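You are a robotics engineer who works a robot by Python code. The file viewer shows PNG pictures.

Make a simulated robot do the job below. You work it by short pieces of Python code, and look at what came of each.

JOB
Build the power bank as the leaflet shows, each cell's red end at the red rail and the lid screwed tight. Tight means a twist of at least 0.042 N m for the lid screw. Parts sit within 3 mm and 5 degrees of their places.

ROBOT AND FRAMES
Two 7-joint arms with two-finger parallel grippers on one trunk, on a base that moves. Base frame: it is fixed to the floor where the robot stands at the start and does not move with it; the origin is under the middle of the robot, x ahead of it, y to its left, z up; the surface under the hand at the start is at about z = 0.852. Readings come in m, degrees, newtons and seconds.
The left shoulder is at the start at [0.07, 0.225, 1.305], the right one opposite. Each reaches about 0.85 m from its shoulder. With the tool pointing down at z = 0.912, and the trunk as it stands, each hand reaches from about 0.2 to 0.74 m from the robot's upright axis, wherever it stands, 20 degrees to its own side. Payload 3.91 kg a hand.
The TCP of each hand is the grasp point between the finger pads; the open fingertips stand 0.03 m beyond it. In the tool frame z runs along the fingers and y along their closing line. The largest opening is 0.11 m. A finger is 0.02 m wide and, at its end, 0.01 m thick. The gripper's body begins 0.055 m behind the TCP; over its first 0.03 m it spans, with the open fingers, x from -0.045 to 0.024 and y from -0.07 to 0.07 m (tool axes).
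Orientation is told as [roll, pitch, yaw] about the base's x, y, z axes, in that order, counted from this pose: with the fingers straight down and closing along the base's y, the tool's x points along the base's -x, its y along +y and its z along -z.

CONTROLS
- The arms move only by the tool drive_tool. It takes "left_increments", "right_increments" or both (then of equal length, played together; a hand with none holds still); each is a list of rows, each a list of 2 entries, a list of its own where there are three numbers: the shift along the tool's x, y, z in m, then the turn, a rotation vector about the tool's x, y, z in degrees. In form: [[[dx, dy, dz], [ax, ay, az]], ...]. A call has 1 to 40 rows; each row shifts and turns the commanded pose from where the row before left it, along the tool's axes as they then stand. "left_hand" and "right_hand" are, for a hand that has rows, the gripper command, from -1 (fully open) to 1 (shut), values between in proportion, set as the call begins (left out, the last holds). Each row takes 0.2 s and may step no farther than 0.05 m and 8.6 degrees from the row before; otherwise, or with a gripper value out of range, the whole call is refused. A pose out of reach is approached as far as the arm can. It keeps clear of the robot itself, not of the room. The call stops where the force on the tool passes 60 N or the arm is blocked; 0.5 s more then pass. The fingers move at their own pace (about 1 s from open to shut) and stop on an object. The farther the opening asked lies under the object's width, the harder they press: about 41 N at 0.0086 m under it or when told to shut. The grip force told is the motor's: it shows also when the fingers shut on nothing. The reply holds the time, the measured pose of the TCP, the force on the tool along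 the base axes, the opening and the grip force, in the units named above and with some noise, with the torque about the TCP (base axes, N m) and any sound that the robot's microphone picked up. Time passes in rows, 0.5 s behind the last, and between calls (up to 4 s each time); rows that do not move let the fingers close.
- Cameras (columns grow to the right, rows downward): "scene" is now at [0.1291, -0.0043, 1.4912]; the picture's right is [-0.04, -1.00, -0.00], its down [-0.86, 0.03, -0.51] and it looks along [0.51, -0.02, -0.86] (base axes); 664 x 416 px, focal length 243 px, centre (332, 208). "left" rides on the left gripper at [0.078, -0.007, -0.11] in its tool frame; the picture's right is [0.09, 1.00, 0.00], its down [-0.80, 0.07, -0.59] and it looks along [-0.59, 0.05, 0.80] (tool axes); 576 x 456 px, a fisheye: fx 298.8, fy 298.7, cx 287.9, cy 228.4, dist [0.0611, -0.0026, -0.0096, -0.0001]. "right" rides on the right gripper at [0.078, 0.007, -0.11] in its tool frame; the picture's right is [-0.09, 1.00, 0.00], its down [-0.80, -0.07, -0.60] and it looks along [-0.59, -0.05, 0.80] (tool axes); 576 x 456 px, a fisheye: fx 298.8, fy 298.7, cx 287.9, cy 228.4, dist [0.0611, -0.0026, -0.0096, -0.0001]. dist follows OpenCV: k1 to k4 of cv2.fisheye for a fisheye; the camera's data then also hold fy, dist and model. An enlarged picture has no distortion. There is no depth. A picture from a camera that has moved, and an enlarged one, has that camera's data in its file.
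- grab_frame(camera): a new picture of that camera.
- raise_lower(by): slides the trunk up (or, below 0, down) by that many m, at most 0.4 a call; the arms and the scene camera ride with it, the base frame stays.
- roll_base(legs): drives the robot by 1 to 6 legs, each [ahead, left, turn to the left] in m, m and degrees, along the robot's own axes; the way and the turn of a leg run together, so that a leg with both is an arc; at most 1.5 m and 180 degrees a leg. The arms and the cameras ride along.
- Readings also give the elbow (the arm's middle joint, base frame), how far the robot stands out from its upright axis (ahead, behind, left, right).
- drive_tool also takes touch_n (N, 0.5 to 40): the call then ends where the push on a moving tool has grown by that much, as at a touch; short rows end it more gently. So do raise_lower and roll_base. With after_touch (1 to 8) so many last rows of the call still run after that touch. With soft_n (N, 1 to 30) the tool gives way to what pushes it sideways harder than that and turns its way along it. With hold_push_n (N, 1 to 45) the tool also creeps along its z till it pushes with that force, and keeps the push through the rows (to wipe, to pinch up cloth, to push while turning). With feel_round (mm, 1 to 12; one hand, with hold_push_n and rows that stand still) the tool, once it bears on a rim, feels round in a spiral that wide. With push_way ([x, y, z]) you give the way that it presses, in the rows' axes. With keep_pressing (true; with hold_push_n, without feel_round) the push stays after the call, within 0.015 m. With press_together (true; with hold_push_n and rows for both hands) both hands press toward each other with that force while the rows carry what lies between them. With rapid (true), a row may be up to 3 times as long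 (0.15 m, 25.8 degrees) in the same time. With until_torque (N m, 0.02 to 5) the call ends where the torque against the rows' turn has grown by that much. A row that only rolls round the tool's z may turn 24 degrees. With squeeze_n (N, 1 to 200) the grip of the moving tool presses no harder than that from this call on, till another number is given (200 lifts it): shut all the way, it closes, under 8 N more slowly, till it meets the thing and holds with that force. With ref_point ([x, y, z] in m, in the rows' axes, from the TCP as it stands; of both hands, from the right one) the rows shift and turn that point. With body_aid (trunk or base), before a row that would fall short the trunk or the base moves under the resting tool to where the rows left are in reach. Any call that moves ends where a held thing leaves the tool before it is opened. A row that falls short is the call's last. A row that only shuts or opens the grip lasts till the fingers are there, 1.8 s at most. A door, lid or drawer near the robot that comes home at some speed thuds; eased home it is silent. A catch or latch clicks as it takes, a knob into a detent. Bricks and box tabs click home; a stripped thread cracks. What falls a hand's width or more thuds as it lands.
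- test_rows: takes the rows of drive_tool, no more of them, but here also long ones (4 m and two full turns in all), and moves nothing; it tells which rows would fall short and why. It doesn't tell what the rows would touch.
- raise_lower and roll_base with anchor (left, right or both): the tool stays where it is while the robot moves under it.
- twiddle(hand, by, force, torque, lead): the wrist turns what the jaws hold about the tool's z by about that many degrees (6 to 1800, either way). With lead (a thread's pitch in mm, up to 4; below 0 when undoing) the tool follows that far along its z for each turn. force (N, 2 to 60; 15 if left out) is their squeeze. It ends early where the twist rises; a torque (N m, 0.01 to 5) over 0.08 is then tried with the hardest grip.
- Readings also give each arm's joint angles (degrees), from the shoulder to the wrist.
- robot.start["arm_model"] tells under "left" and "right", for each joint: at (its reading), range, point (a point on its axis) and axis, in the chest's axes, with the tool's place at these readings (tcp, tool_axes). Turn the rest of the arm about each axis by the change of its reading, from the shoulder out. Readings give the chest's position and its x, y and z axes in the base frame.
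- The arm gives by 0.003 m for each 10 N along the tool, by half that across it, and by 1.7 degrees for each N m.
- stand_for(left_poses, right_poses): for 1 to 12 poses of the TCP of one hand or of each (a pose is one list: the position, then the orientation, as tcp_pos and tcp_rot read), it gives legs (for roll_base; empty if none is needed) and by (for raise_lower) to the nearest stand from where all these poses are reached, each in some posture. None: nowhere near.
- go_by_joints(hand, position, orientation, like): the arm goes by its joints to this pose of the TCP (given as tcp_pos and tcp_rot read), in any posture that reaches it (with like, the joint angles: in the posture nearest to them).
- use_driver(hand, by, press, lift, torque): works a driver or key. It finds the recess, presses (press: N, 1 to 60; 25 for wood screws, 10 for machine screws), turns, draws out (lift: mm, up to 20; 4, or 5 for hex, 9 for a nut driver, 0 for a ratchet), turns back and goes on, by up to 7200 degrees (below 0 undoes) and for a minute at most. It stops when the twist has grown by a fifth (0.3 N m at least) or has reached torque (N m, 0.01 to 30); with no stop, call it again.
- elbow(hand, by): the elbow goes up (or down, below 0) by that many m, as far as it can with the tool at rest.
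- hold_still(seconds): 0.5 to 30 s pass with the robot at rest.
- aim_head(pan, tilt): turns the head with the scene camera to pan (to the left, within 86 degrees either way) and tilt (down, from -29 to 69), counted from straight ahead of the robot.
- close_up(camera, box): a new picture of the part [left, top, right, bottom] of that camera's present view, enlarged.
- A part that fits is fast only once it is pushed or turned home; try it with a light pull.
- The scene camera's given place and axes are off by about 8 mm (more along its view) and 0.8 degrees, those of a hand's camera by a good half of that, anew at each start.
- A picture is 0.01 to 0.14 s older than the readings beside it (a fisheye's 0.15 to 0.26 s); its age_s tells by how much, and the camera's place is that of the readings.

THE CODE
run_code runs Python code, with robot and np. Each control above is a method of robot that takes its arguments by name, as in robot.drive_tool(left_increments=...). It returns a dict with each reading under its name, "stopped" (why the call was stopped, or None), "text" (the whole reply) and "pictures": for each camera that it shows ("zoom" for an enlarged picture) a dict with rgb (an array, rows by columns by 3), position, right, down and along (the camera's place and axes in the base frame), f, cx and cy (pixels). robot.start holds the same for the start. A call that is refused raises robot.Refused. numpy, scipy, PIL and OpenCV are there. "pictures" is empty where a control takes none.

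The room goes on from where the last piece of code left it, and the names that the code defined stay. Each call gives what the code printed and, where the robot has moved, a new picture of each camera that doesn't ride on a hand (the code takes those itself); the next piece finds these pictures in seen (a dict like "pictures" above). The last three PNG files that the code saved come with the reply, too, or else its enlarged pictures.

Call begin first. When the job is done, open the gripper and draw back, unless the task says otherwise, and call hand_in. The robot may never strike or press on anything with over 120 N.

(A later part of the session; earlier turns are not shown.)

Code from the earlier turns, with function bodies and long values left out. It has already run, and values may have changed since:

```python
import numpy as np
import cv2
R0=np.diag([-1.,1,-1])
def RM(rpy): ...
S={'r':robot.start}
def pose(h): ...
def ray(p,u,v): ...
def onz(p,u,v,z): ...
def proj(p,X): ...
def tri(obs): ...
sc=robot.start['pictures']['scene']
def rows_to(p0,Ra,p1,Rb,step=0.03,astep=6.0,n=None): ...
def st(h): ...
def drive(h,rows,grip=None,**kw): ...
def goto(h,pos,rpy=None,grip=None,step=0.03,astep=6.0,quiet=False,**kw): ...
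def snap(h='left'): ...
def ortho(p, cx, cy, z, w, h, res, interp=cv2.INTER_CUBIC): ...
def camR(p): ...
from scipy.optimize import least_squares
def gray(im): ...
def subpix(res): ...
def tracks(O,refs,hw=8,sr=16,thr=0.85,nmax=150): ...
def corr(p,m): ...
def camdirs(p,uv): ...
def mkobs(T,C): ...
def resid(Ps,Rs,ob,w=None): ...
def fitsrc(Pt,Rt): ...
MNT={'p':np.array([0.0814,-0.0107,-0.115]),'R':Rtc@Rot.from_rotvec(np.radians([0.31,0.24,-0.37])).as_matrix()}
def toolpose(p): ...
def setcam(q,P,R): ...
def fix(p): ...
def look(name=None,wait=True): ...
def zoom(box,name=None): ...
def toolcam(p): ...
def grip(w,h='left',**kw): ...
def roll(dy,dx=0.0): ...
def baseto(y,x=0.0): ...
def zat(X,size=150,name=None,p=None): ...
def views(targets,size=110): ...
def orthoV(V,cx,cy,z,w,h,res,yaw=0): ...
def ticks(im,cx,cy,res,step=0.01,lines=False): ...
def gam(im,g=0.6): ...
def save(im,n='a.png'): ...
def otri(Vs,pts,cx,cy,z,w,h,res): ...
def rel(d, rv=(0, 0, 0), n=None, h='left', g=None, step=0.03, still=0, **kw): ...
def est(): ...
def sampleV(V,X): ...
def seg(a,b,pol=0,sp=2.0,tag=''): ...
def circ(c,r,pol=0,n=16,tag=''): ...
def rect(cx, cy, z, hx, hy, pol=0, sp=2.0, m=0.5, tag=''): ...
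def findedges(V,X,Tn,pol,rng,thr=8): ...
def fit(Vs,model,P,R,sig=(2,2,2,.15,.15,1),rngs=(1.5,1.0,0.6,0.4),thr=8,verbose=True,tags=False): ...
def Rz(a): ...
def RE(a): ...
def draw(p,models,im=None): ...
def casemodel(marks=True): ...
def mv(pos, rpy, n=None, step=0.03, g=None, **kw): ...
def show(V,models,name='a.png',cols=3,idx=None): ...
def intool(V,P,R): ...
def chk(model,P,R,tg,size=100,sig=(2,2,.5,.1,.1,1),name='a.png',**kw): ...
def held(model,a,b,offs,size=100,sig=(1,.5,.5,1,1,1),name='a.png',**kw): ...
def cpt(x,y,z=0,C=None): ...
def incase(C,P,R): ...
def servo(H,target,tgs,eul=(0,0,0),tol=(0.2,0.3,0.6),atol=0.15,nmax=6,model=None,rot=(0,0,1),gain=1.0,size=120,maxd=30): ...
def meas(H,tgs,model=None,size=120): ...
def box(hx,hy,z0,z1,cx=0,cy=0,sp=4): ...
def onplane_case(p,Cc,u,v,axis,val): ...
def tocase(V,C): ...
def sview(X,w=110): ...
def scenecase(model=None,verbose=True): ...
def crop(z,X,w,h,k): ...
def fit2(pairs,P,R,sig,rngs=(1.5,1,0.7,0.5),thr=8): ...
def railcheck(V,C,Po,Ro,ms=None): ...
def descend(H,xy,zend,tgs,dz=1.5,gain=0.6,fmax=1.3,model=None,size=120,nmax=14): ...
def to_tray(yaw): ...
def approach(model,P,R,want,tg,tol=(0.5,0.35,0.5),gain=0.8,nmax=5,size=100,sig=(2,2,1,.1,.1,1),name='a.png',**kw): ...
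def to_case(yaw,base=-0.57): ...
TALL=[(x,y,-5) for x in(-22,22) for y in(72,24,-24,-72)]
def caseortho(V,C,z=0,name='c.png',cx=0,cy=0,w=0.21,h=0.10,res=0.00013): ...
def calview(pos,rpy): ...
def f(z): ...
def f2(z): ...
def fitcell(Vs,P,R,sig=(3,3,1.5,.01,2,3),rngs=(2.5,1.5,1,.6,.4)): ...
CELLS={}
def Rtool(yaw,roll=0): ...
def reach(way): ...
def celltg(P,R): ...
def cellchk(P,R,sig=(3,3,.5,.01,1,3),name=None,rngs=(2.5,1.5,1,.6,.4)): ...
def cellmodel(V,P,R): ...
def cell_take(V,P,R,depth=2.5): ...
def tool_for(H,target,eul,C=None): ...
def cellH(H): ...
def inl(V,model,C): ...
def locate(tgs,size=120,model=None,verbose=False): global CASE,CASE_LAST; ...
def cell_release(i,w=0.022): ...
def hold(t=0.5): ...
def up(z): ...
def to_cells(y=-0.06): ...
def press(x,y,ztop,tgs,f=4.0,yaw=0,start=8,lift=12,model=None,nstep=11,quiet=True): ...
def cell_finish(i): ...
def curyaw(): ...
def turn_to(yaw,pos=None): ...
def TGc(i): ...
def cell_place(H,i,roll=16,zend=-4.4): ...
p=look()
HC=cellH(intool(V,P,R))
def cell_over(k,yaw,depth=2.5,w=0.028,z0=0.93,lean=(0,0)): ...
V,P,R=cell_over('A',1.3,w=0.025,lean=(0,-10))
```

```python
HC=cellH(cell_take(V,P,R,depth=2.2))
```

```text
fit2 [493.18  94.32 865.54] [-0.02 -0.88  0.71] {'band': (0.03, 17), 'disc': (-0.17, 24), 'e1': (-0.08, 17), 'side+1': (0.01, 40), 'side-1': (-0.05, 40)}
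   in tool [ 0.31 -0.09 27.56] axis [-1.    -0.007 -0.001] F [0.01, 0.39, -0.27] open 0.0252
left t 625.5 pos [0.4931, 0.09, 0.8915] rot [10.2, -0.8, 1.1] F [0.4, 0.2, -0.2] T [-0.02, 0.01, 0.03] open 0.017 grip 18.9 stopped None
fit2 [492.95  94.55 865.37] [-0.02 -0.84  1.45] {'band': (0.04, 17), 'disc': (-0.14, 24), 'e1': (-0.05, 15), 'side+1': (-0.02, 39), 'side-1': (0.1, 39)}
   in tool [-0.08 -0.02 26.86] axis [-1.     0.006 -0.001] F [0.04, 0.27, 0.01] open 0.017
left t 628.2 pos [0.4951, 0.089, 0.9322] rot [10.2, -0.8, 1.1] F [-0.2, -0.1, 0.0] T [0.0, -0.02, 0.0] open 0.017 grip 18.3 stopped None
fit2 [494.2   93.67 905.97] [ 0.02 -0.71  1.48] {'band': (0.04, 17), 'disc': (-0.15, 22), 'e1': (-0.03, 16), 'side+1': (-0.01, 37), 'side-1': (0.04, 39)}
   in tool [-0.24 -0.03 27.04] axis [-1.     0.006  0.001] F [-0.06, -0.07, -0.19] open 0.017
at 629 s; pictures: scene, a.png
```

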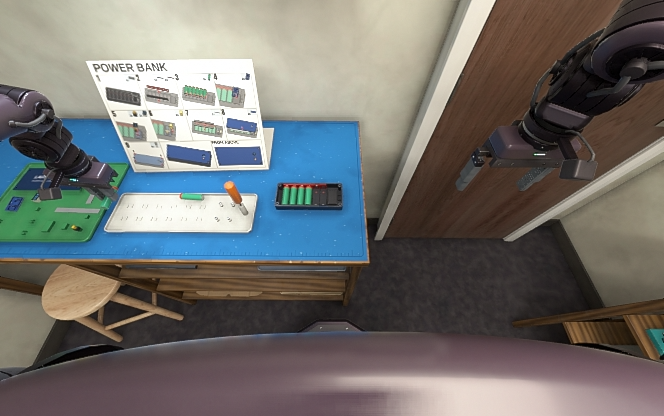

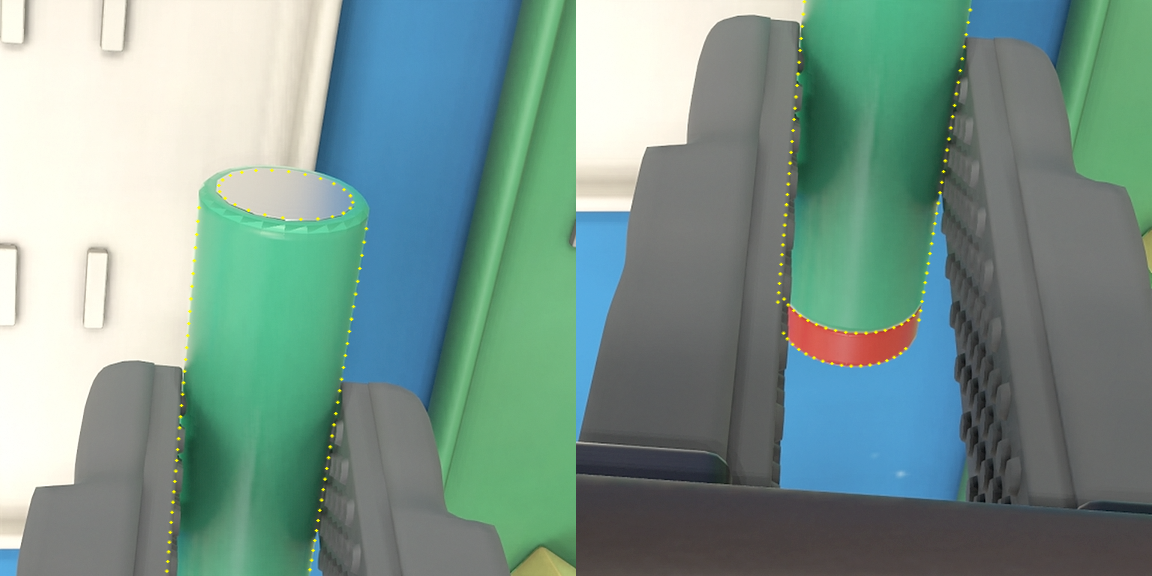

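```python
mv([0.50,0.04,1.0],[0,0,0])
if cell_place(HC,4): cell_finish(4)
```

```text
0 obj [ -0.62 -16.08  15.89] [16.35  0.09 -0.18] case dev [-0.3 -0.8  0.2] F [-0.01, 0.34, -0.31]
1 obj [  0.02 -17.17  12.95] [16.33  0.08 -0.15] case dev [-0.4  0.6 -0.2] F [-0.06, -0.5, -0.59]
2 obj [  0.33 -18.37  13.06] [16.37  0.13 -0.17] case dev [-0.5  0.2  0.2] F [-0.09, 0.13, -0.83]
fit2 [ 528.73 -463.62  887.82] [16.38  0.31  0.19] {'band': (0.04, 17), 'disc': (-0.2, 24), 'e1': (-0.03, 17), 'side+1': (0.01, 40), 'side-1': (-0.0, 31)}
refit (array([  0.52, -18.33,  13.01]), array([16.37,  0.37, -0.01]))
0 obj [  0.42 -18.33  13.06] [16.38  0.12 -0.15] case dev [-0.4  0.1  0.2] F [0.29, 0.25, 0.1]
1 obj [  0.39 -18.63  10.55] [16.35  0.14 -0.19] case dev [ 0.7 -0.  -0.3] F [-0.11, 0.26, -0.35]
2 obj [ -0.15 -18.73   8.58] [16.34  0.07 -0.15] case dev [-0.2 -0.7  0.4] F [-0.21, 0.13, -0.28]
3 obj [ -1.27 -17.99   6.76] [16.34  0.12 -0.14] case dev [-0.1  0.  -0.2] F [0.48, -0.06, -0.5]
4 obj [ -0.43 -18.49   4.79] [16.34  0.12 -0.16] case dev [-0.2 -0.3  0.9] F [0.07, 0.06, -0.6]
5 obj [  0.47 -19.1    1.16] [16.35  0.06 -0.15] case dev [ 0.2 -0.1 -0. ] F [0.07, -0.06, -0.55]
6 obj [  0.09 -19.03  -1.49] [16.36  0.11 -0.16] case dev [-0.1  0.8  0. ] F [-0.12, -0.24, -0.33]
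7 obj [ -0.04 -19.18  -2.82] [16.29  0.08 -0.17] case dev [-0.2 -0.3 -0.1] F [0.0, -0.21, -0.55]
8 obj [  0.36 -19.32  -2.89] [16.34  0.12 -0.16] case dev [-0.2 -0.3 -0. ] F [0.08, 0.01, -0.28]
9 obj [  0.69 -18.5   -4.86] [16.35  0.1  -0.17] case dev [ 0.3 -0.3 -0.1] F [0.31, 0.34, -0.2]
left t 653.7 pos [0.5283, -0.4717, 0.8978] rot [16.3, 0.2, -0.4] F [0.2, -0.8, -0.2] T [0.0, -0.01, -0.02] open 0.0232 grip 0.1 stopped None
case [ 528.06 -445.64  874.54] [-0.05 -0.01  0.1 ] inliers 257
fit2 [ 528.23 -464.25  863.78] [-0.05 -0.26  0.02] {'band': (0.11, 17), 'disc': (-0.0, 17), 'e1': (-0.08, 17), 'side+1': (0.0, 40), 'side-1': (-0.01, 40)}
seat (array([  0.14, -18.61, -10.78]), array([-0.  , -0.26, -0.08]))
0 obj [  0.23 -17.49   6.92] [ 0.05  0.01 -0.14] case dev [ 0.5  0.7 -0.2] F [-0.04, 0.1, -0.22]
1 obj [  0.54 -18.32   4.61] [ 0.06 -0.02 -0.12] case dev [0.1 0.9 0. ] F [0.26, 0.2, 0.2]
2 obj [  0.59 -18.44   1.84] [ 0.08  0.01 -0.13] case dev [ 0.2 -0.2 -0.1] F [0.2, 0.45, 0.1]
  >> heard: snap
[(906.0, 0.16), (904.1, -0.24), (904.7, -0.04), (903.9, -0.13), (902.6, 0.36), (902.5, 2.55), (902.4, 4.34), (902.4, 6.4)]
pressed at [  0.15 -18.89  -2.49] F [-1.09, 0.4, 6.72]
at 670 s; pictures: scene, b.png, a.png
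```

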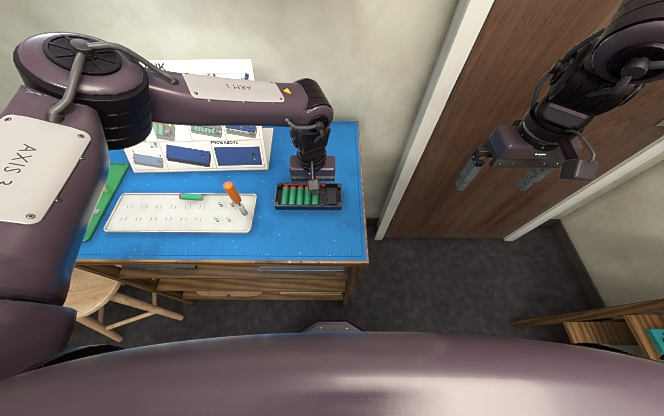

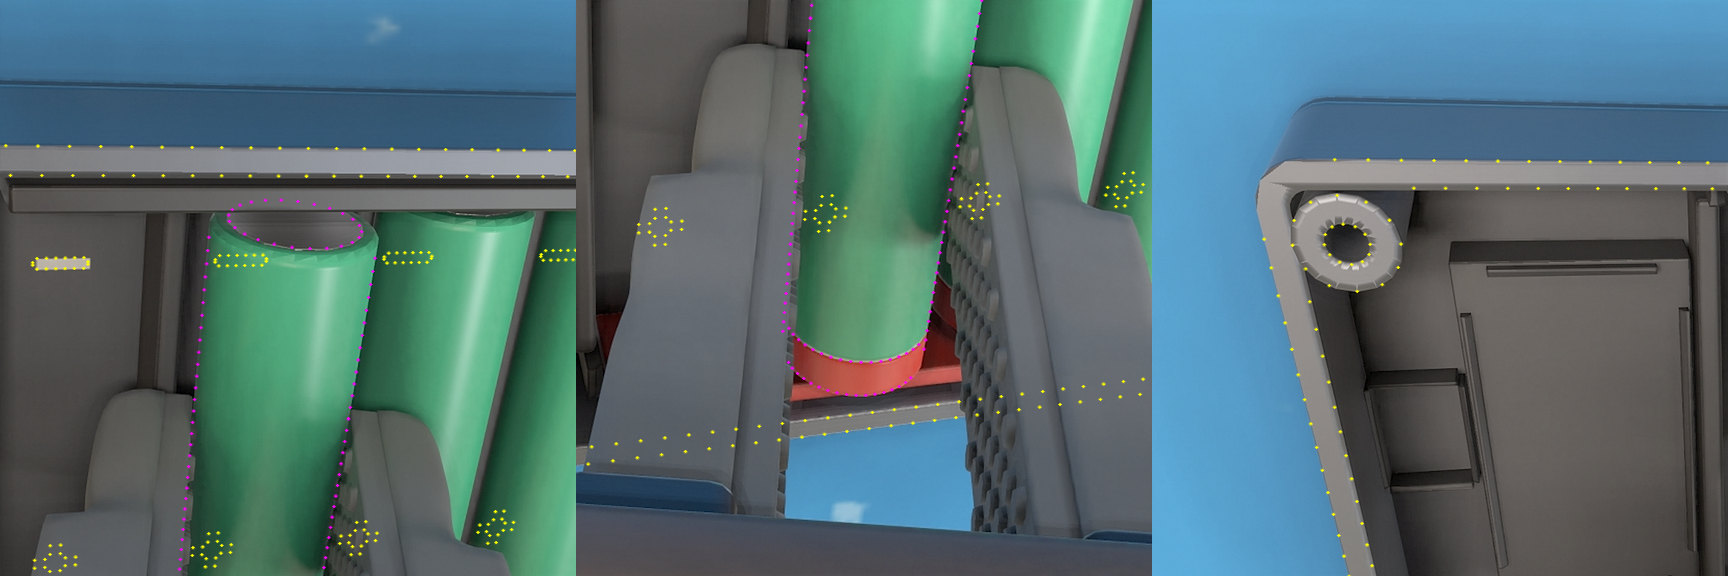

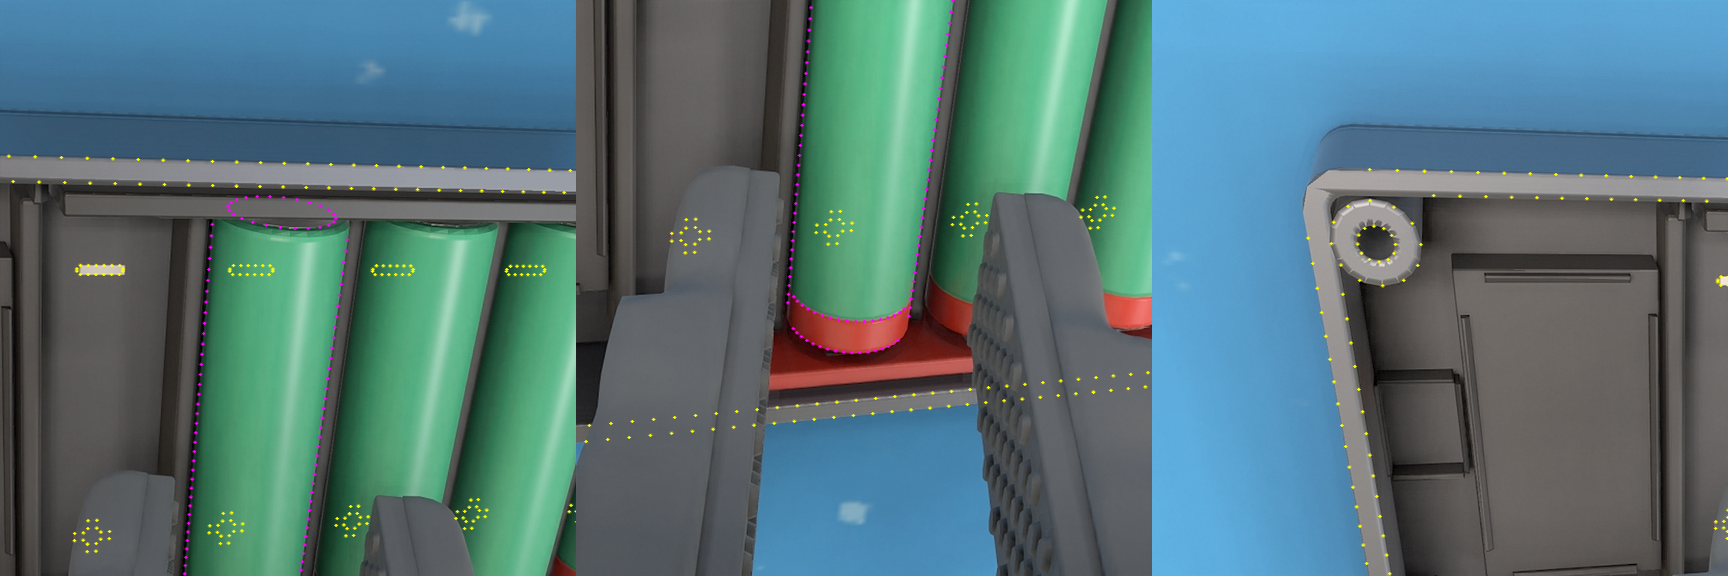

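```python
up(0.97); mv([0.50,-0.42,1.09],[0,0,0]); baseto(-0.33); mv([0.50,-0.10,1.09],[0,0,0]); print(S['r']['left_joint angles'])
turn_to(-273.4); print(S['r']['left_joint angles'])
V,P,R=cell_over('F',-273.4,w=0.025,lean=(-10,0)); print(S['r']['left_joint angles'])
```

```text
base [-0.0004, -0.331, -0.3] None
[119.3, 42.2, -120.3, 99.3, -76.8, 19.2, 143.3]
[126.3, 38.7, -130.8, 100.7, -69.2, 24.0, -127.0]
fit2 [ 523.57 -102.77  865.16] [-0.38 -0.02 86.64] {'band': (0.06, 17), 'disc': (-0.02, 24), 'e1': (-0.04, 17), 'side+1': (-0.23, 40), 'side-1': (0.03, 40)}
   in tool [ 1.14  1.95 64.63] axis [-1.     0.001  0.004] F [0.12, -0.3, 0.18] open 0.0249
fit2 [ 522.97 -102.7   865.46] [-0.43 -0.03 86.51] {'band': (0.01, 17), 'disc': (-0.06, 24), 'e1': (-0.06, 17), 'side+1': (-0.02, 40), 'side-1': (0.0, 40)}
   in tool [-1.3   1.39 41.2 ] axis [-1.    -0.005 -0.005] F [-0.01, -0.34, 0.16] open 0.0249
[95.1, 42.7, -123.3, 94.5, -53.1, -5.9, -132.3]
at 695 s; pictures: scene, a.png
```

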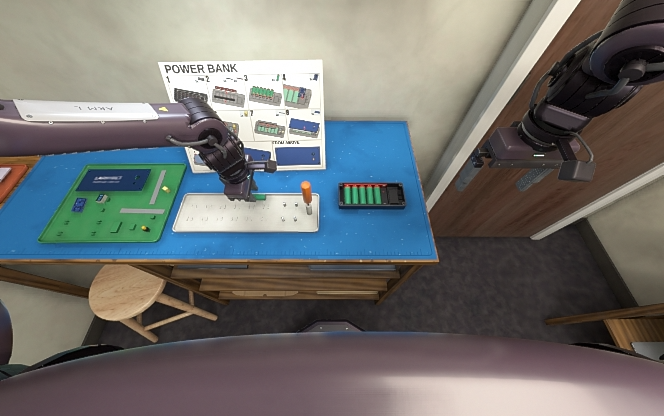

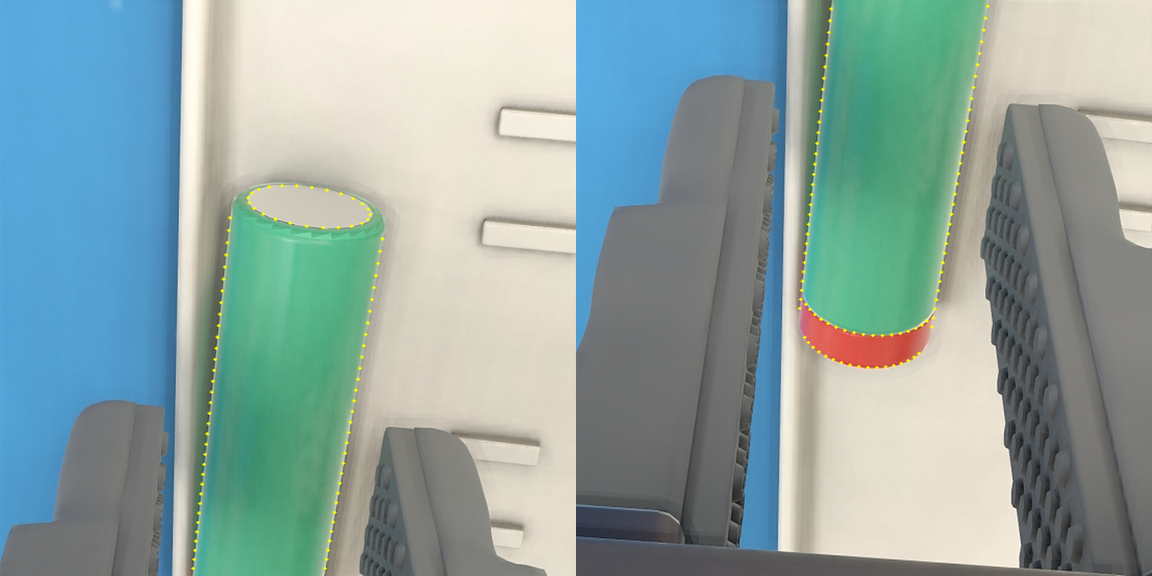

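```python
HC=cellH(cell_take(V,P,R,depth=2.2))
mv([0.50,-0.10,1.0],[0,0,-273.4]); up(1.09); turn_to(0); st('left'); baseto(-0.60)
```

```text
fit2 [ 522.58 -101.99  865.73] [-0.46 -0.03 86.65] {'band': (-0.0, 17), 'disc': (-0.08, 24), 'e1': (-0.1, 17), 'side+1': (0.0, 40), 'side-1': (-0.01, 40)}
   in tool [-0.19 -0.74 28.64] axis [-1.    -0.004 -0.004] F [-0.17, 0.0, -0.52] open 0.0249
fit2 [ 522.8  -102.27  865.68] [-0.45 -0.03 86.61] {'band': (0.05, 17), 'disc': (-0.03, 24), 'e1': (-0.04, 17), 'side+1': (-0.04, 40), 'side-1': (0.01, 40)}
   in tool [-0.09  0.34 27.38] axis [-1.    -0.003 -0.004] F [-0.03, -0.24, -0.2] open 0.0249
left t 698.7 pos [0.5186, -0.1001, 0.8936] rot [-10.0, 0.2, 86.8] F [-0.1, -0.3, 0.1] T [0.03, 0.01, 0.0] open 0.0172 grip 18.9 stopped None
fit2 [ 522.74 -100.94  866.24] [-0.48 -0.03 87.64] {'band': (-0.01, 17), 'disc': (-0.15, 24), 'e1': (-0.1, 16), 'side+1': (-0.14, 39), 'side-1': (0.04, 33)}
   in tool [-0.41 -0.09 27.64] axis [-1.     0.014 -0.007] F [0.06, 0.13, 0.06] open 0.0172
left t 701.5 pos [0.518, -0.1011, 0.934] rot [-10.0, 0.2, 86.8] F [-0.8, -0.2, -0.6] T [0.01, 0.02, 0.01] open 0.0172 grip 19.4 stopped None
fit2 [ 522.03 -102.15  906.6 ] [-0.47 -0.04 87.5 ] {'band': (0.0, 17), 'disc': (-0.07, 24), 'e1': (-0.07, 16), 'side+1': (-0.05, 38), 'side-1': (0.03, 27)}
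   in tool [-0.17 -0.18 27.24] axis [-1.     0.011 -0.006] F [0.26, 0.23, -0.84] open 0.0172
left t 716.1 pos [0.5015, -0.1001, 1.0909] rot [-0.1, -0.3, -0.3] F [-0.7, 1.0, -1.0] T [0.01, 0.0, -0.01] open 0.0172 grip 18.9 stopped None
base [-0.0003, -0.6035, 0.1] None
at 719 s; pictures: scene, a.png
```

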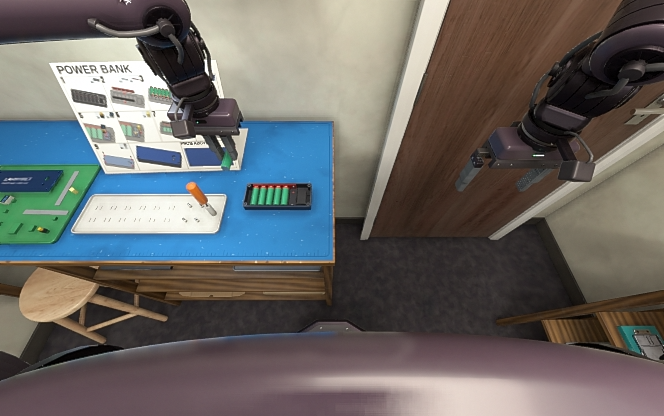

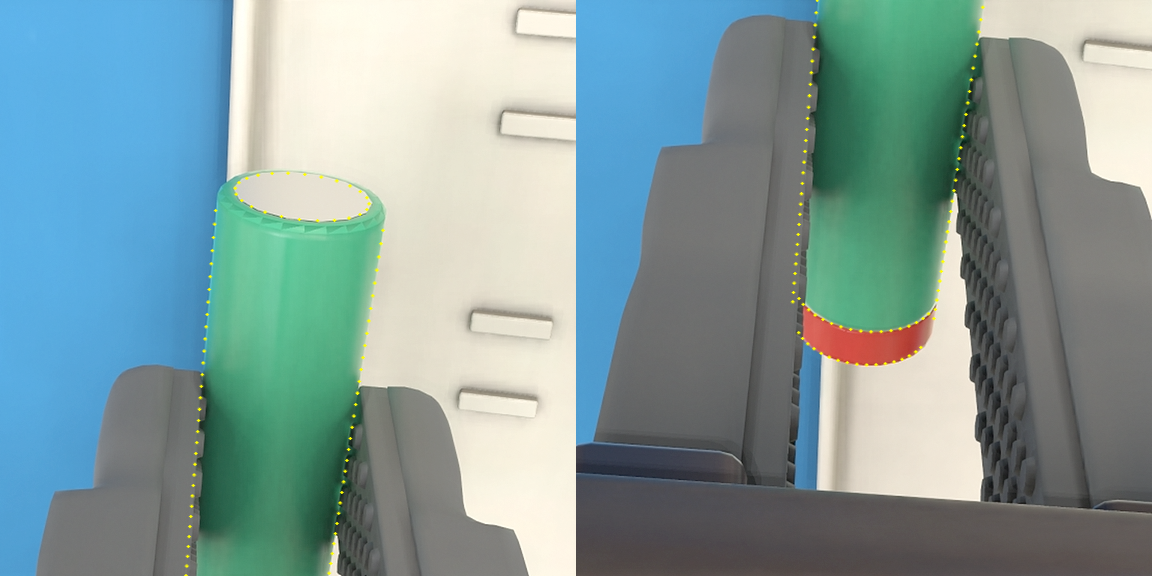

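```python
CM_=casemodel(False)+[m for m in casemodel(True) if m[3][:4] in('plus','minu') and m[0][1]<-0.035]
if cell_place(HC,5): cell_finish(5)
```

```text
0 obj [ -2.22 -41.97  11.81] [16.13 -0.2   0.23] case dev [-0.5 -0.1  0.2] F [0.05, 0.2, -0.58]
1 obj [ -0.41 -41.39  12.34] [16.1  -0.17  0.26] case dev [-0.5  0.5 -0.7] F [0.17, -0.09, -0.33]
fit2 [ 527.65 -486.18  885.98] [16.13 -0.18  0.23] {'band': (0.03, 17), 'disc': (-0.14, 21), 'e1': (-0.05, 17), 'side+1': (-0.02, 37), 'side-1': (0.06, 29)}
refit (array([ -0.23, -41.21,  12.16]), array([16.1 , -0.23,  0.1 ]))
0 obj [ -0.46 -41.42  12.34] [16.12 -0.14  0.26] case dev [-0.3  0.4 -0.5] F [0.03, 0.07, -0.51]
1 obj [ -0.29 -41.43  10.44] [16.09 -0.13  0.24] case dev [-0.1  0.5  0.5] F [0.17, 0.54, -0.74]
2 obj [  0.31 -39.93   9.05] [16.12 -0.2   0.26] case dev [ 0.6  0.2 -0.3] F [-0.24, -0.26, -0.34]
3 obj [ -0.47 -39.94   6.24] [16.11 -0.18  0.25] case dev [ 0.6 -0.3  0.4] F [-0.33, 0.23, -0.57]
4 obj [ -0.21 -41.     4.33] [16.14 -0.19  0.25] case dev [-0.4  0.2 -0.1] F [0.2, -0.29, -0.23]
5 obj [  0.07 -41.04   1.42] [16.12 -0.2   0.24] case dev [-0.4 -0.6  0.4] F [0.08, 0.08, -0.53]
6 obj [ -0.63 -40.99  -0.44] [16.1  -0.17  0.26] case dev [0.3 0.1 0.3] F [-0.37, 0.5, -0.41]
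7 obj [  0.62 -41.05  -3.4 ] [16.13 -0.15  0.26] case dev [-0.2 -0.2 -0.7] F [0.03, 0.26, -0.36]
8 obj [  0.23 -39.98  -4.04] [16.14 -0.13  0.28] case dev [-0.2 -0.   0.7] F [-0.33, -0.03, -0.32]
left t 736.4 pos [0.5288, -0.4931, 0.8988] rot [16.2, 0.3, -0.1] F [-0.6, 0.0, 0.2] T [0.01, 0.0, 0.01] open 0.0233 grip 0.1 stopped None
case [ 528.03 -445.58  874.1 ] [-0.01 -0.03  0.16] inliers 179
fit2 [ 528.67 -486.29  863.51] [-0.02 -0.62  0.03] {'band': (0.04, 17), 'disc': (-0.07, 14), 'e1': (-0.06, 17), 'side+1': (0.0, 40), 'side-1': (0.01, 40)}
seat (array([  0.52, -40.71, -10.59]), array([-0.  , -0.59, -0.13]))
0 obj [ -1.15 -41.47   5.38] [-0.06 -0.24  0.04] case dev [-0.1  0.6  0.2] F [0.25, -0.21, -0.01]
1 obj [ -0.93 -41.07   3.56] [-0.   -0.27  0.06] case dev [-0.8  0.1  0. ] F [-0.21, 0.22, -0.09]
2 obj [ -0.72 -41.01   1.63] [ 0.02 -0.39  0.07] case dev [ 0.4 -0.1 -0.5] F [0.03, 0.03, 0.27]
  >> heard: snap
[(906.0, -0.13), (904.8, 0.32), (903.9, 0.31), (904.0, 0.1), (901.7, -0.08), (902.1, 2.51), (902.0, 6.72)]
pressed at [  0.23 -40.07  -2.58] F [-1.24, -0.27, 6.7]
at 752 s; pictures: scene, b.png, a.png
```

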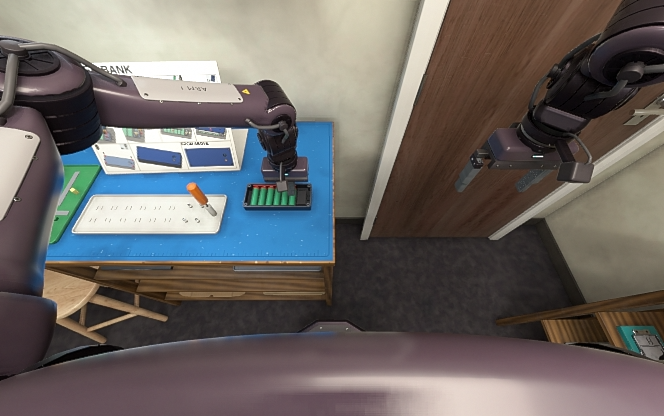

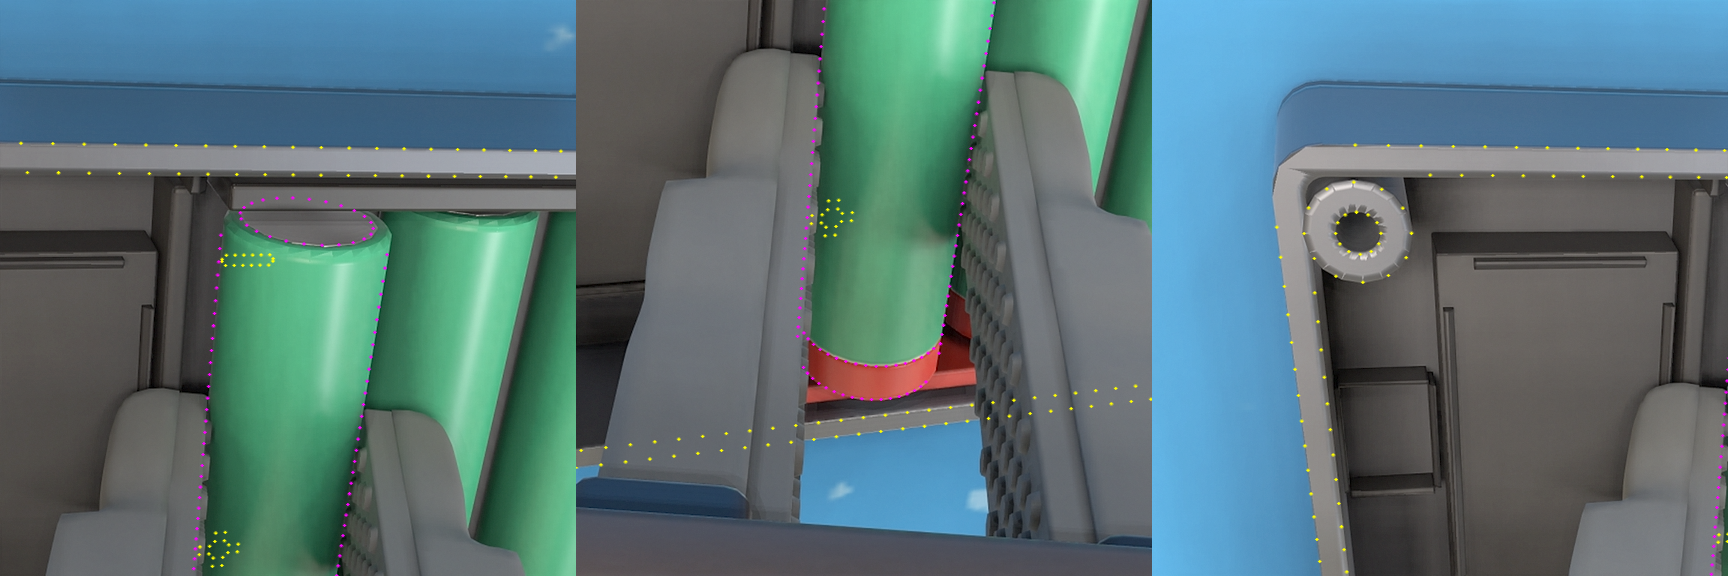

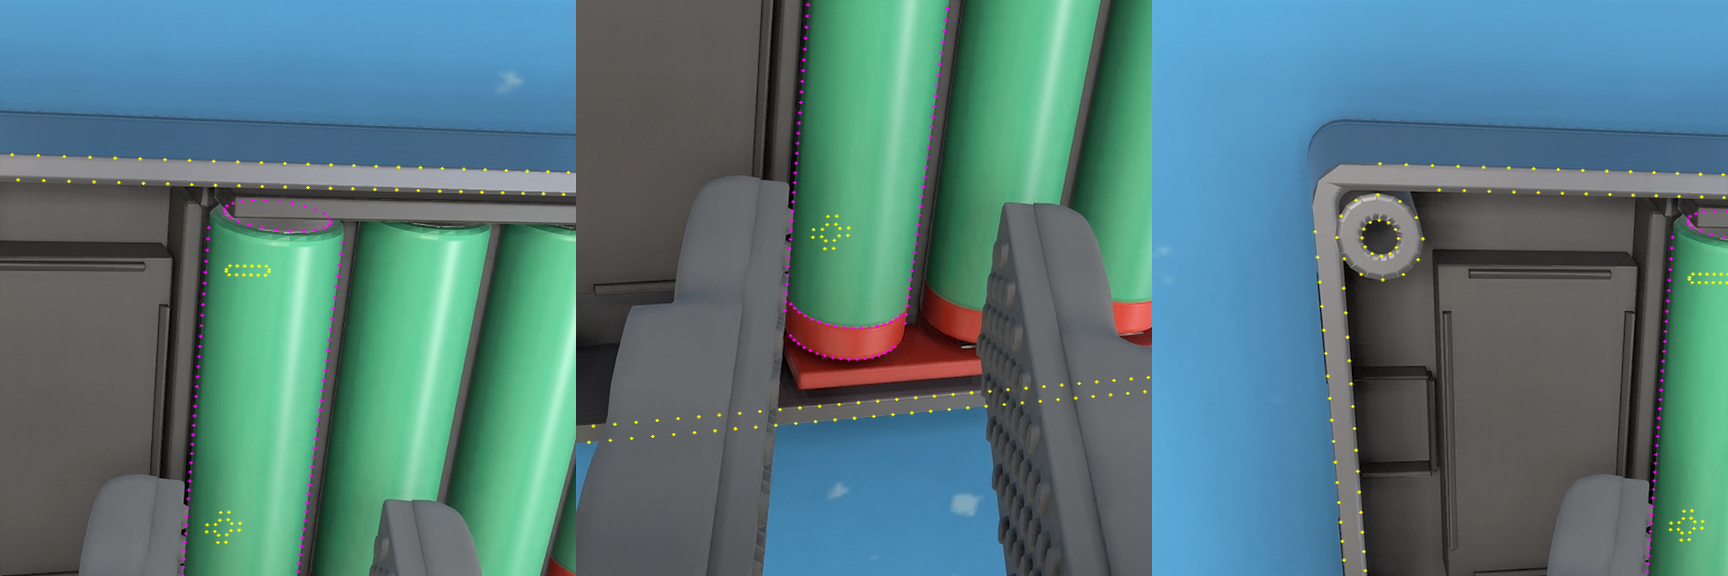

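```python
CM_=casemodel(False)+rect(35.25,14.7,-2.3,1.45,64.6,0,4,1,'red')
grip(0.11)
PV=[]
for pos in([0.575,-0.47,0.94],[0.585,-0.54,0.925],[0.53,-0.50,0.925]):
    mv(pos,[0,0,0]); V,C=locate(TALL,110,verbose=True); PV.append(tocase(V,C))
save(ticks(gam(orthoV(PV[0],0,0,-0.0025,0.21,0.10,0.00013)),0,0,0.00013),'a.png')
save(np.hstack([ticks(gam(orthoV(V,0,-0.072,-0.0135,0.056,0.085,0.0001),0.5),0,-0.072,0.0001) for V in PV]),'b.png')
for V in PV: print(V[0]['position']*1000)
```

```text
case [ 528.26 -446.6   873.74] [0.09 0.04 0.27] inliers 265
case [ 526.86 -445.04  873.1 ] [0.11 0.06 0.23] inliers 273
case [ 528.03 -445.26  874.66] [ 0.03 -0.    0.22] inliers 271
[-36.9486 -36.3722 181.3613]
[ -25.716  -106.9933  166.0192]
[-79.8892 -63.4967 163.9791]
at 758 s; pictures: scene, a.png, b.png
```

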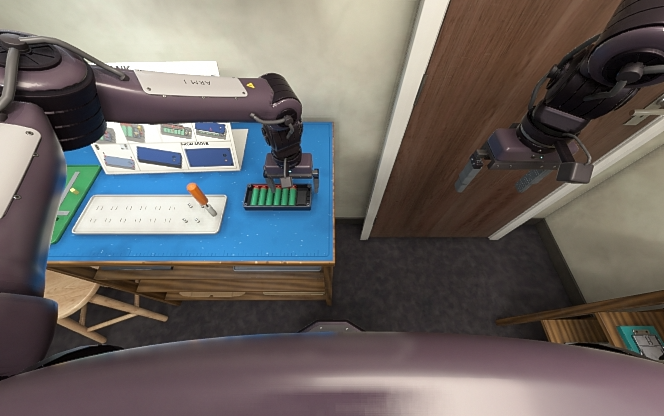

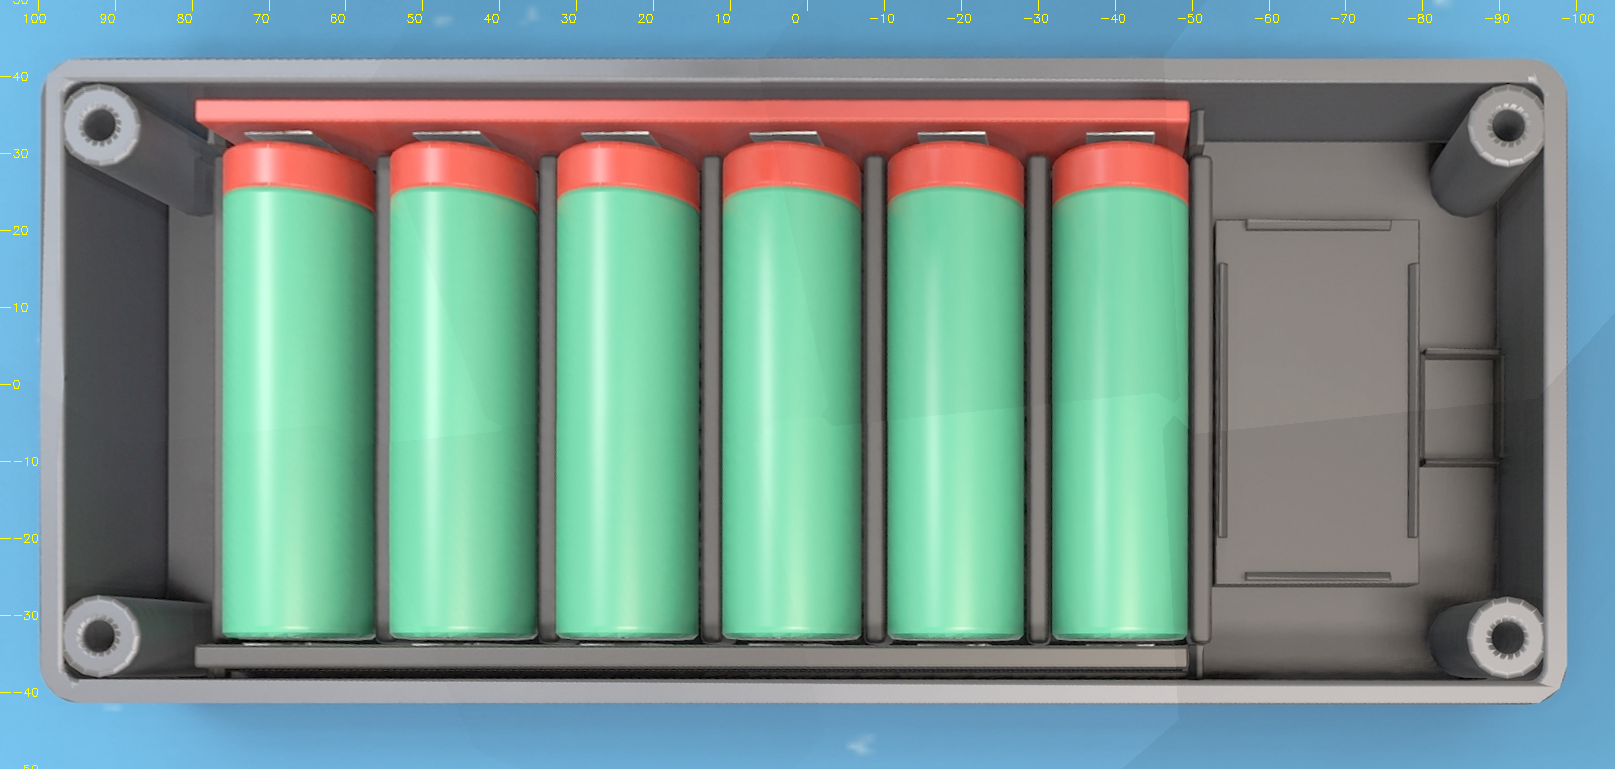

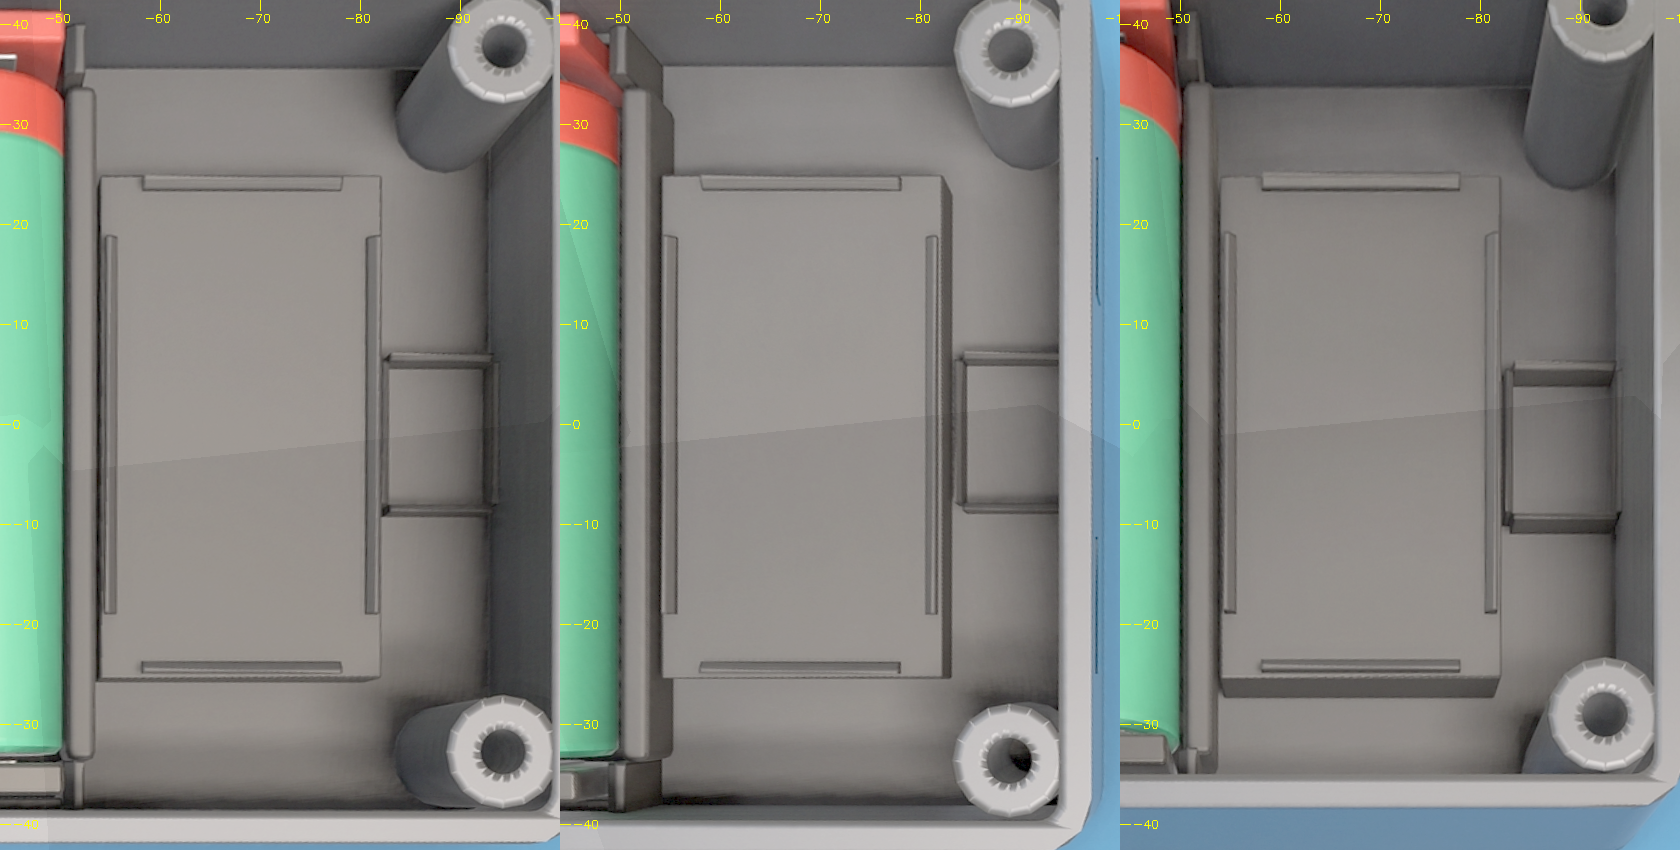

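```python
CM_=CM_+rect(-0.15,-68.1,-13.5,25.0,14.0,0,2,1,'plat')
BL=onz(sc,290,175,0.868);BR=onz(sc,422,168,0.868); w=np.linalg.norm(BL-BR)
oL,dL=ray(sc,278,66);oR,dR=ray(sc,437,60)
s=least_squares(lambda t:(oL+t[0]*dL)-(oR+t[1]*dR)-(BL-BR),[.7,.7]).x
TL=oL+s[0]*dL;TR=oR+s[1]*dR; print(BL,BR,TL,TR)
def leafpt(u,v):
    n=np.cross(BR-BL,TL-BL); o,d=ray(sc,u,v); return o+d*((BL-o)@n)/(d@n)
nL=np.cross(BR-BL,TL-BL); nL/=np.linalg.norm(nL); nL*=-np.sign(nL[0]); print(nL)
for k,uv in dict(p4=(408,97),p5=(302,132),p6=(336,130),p7=(375,128),p8=(409,127)).items(): print(k,leafpt(*uv))
```

```text
[0.632  0.1129 0.868 ] [ 0.6436 -0.3235  0.868 ] [0.7993 0.1149 1.1259] [ 0.8109 -0.3215  1.1258]
[-0.8386 -0.0225  0.5443]
p4 [ 0.76   -0.251   1.0502]
p5 [0.7057 0.0636 0.9796]
p6 [ 0.7091 -0.0394  0.9806]
p7 [ 0.7126 -0.1587  0.981 ]
p8 [ 0.7144 -0.264   0.9795]
at 758 s; pictures: none, as the robot has not moved
```

```python
up(0.97); mv([0.52,-0.45,1.10],[0,0,0]); baseto(-0.35)
def leafview(X,d=0.25,size=125,name=None):
    R=RM([0,-28,0]); P=X+nL*d-R@MNT['p']
    t=reach([(P,R)])
    if 'every row' not in t: print(t); return
    mv(P,R); V=views([X],size)
    if name: save(cv2.resize(V[1]['rgb'][::-1,::-1],None,fx=2,fy=2,interpolation=cv2.INTER_CUBIC),name)
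    return V
LV7=leafview(leafpt(375,128),name='a.png')
LV8=leafview(leafpt(407,127),name='b.png')
LV6=leafview(leafpt(336,130),name='c.png')
```

```text
base [0.0034, -0.3487, -1.0] None
at 770 s; pictures: scene, a.png, b.png, c.png
```

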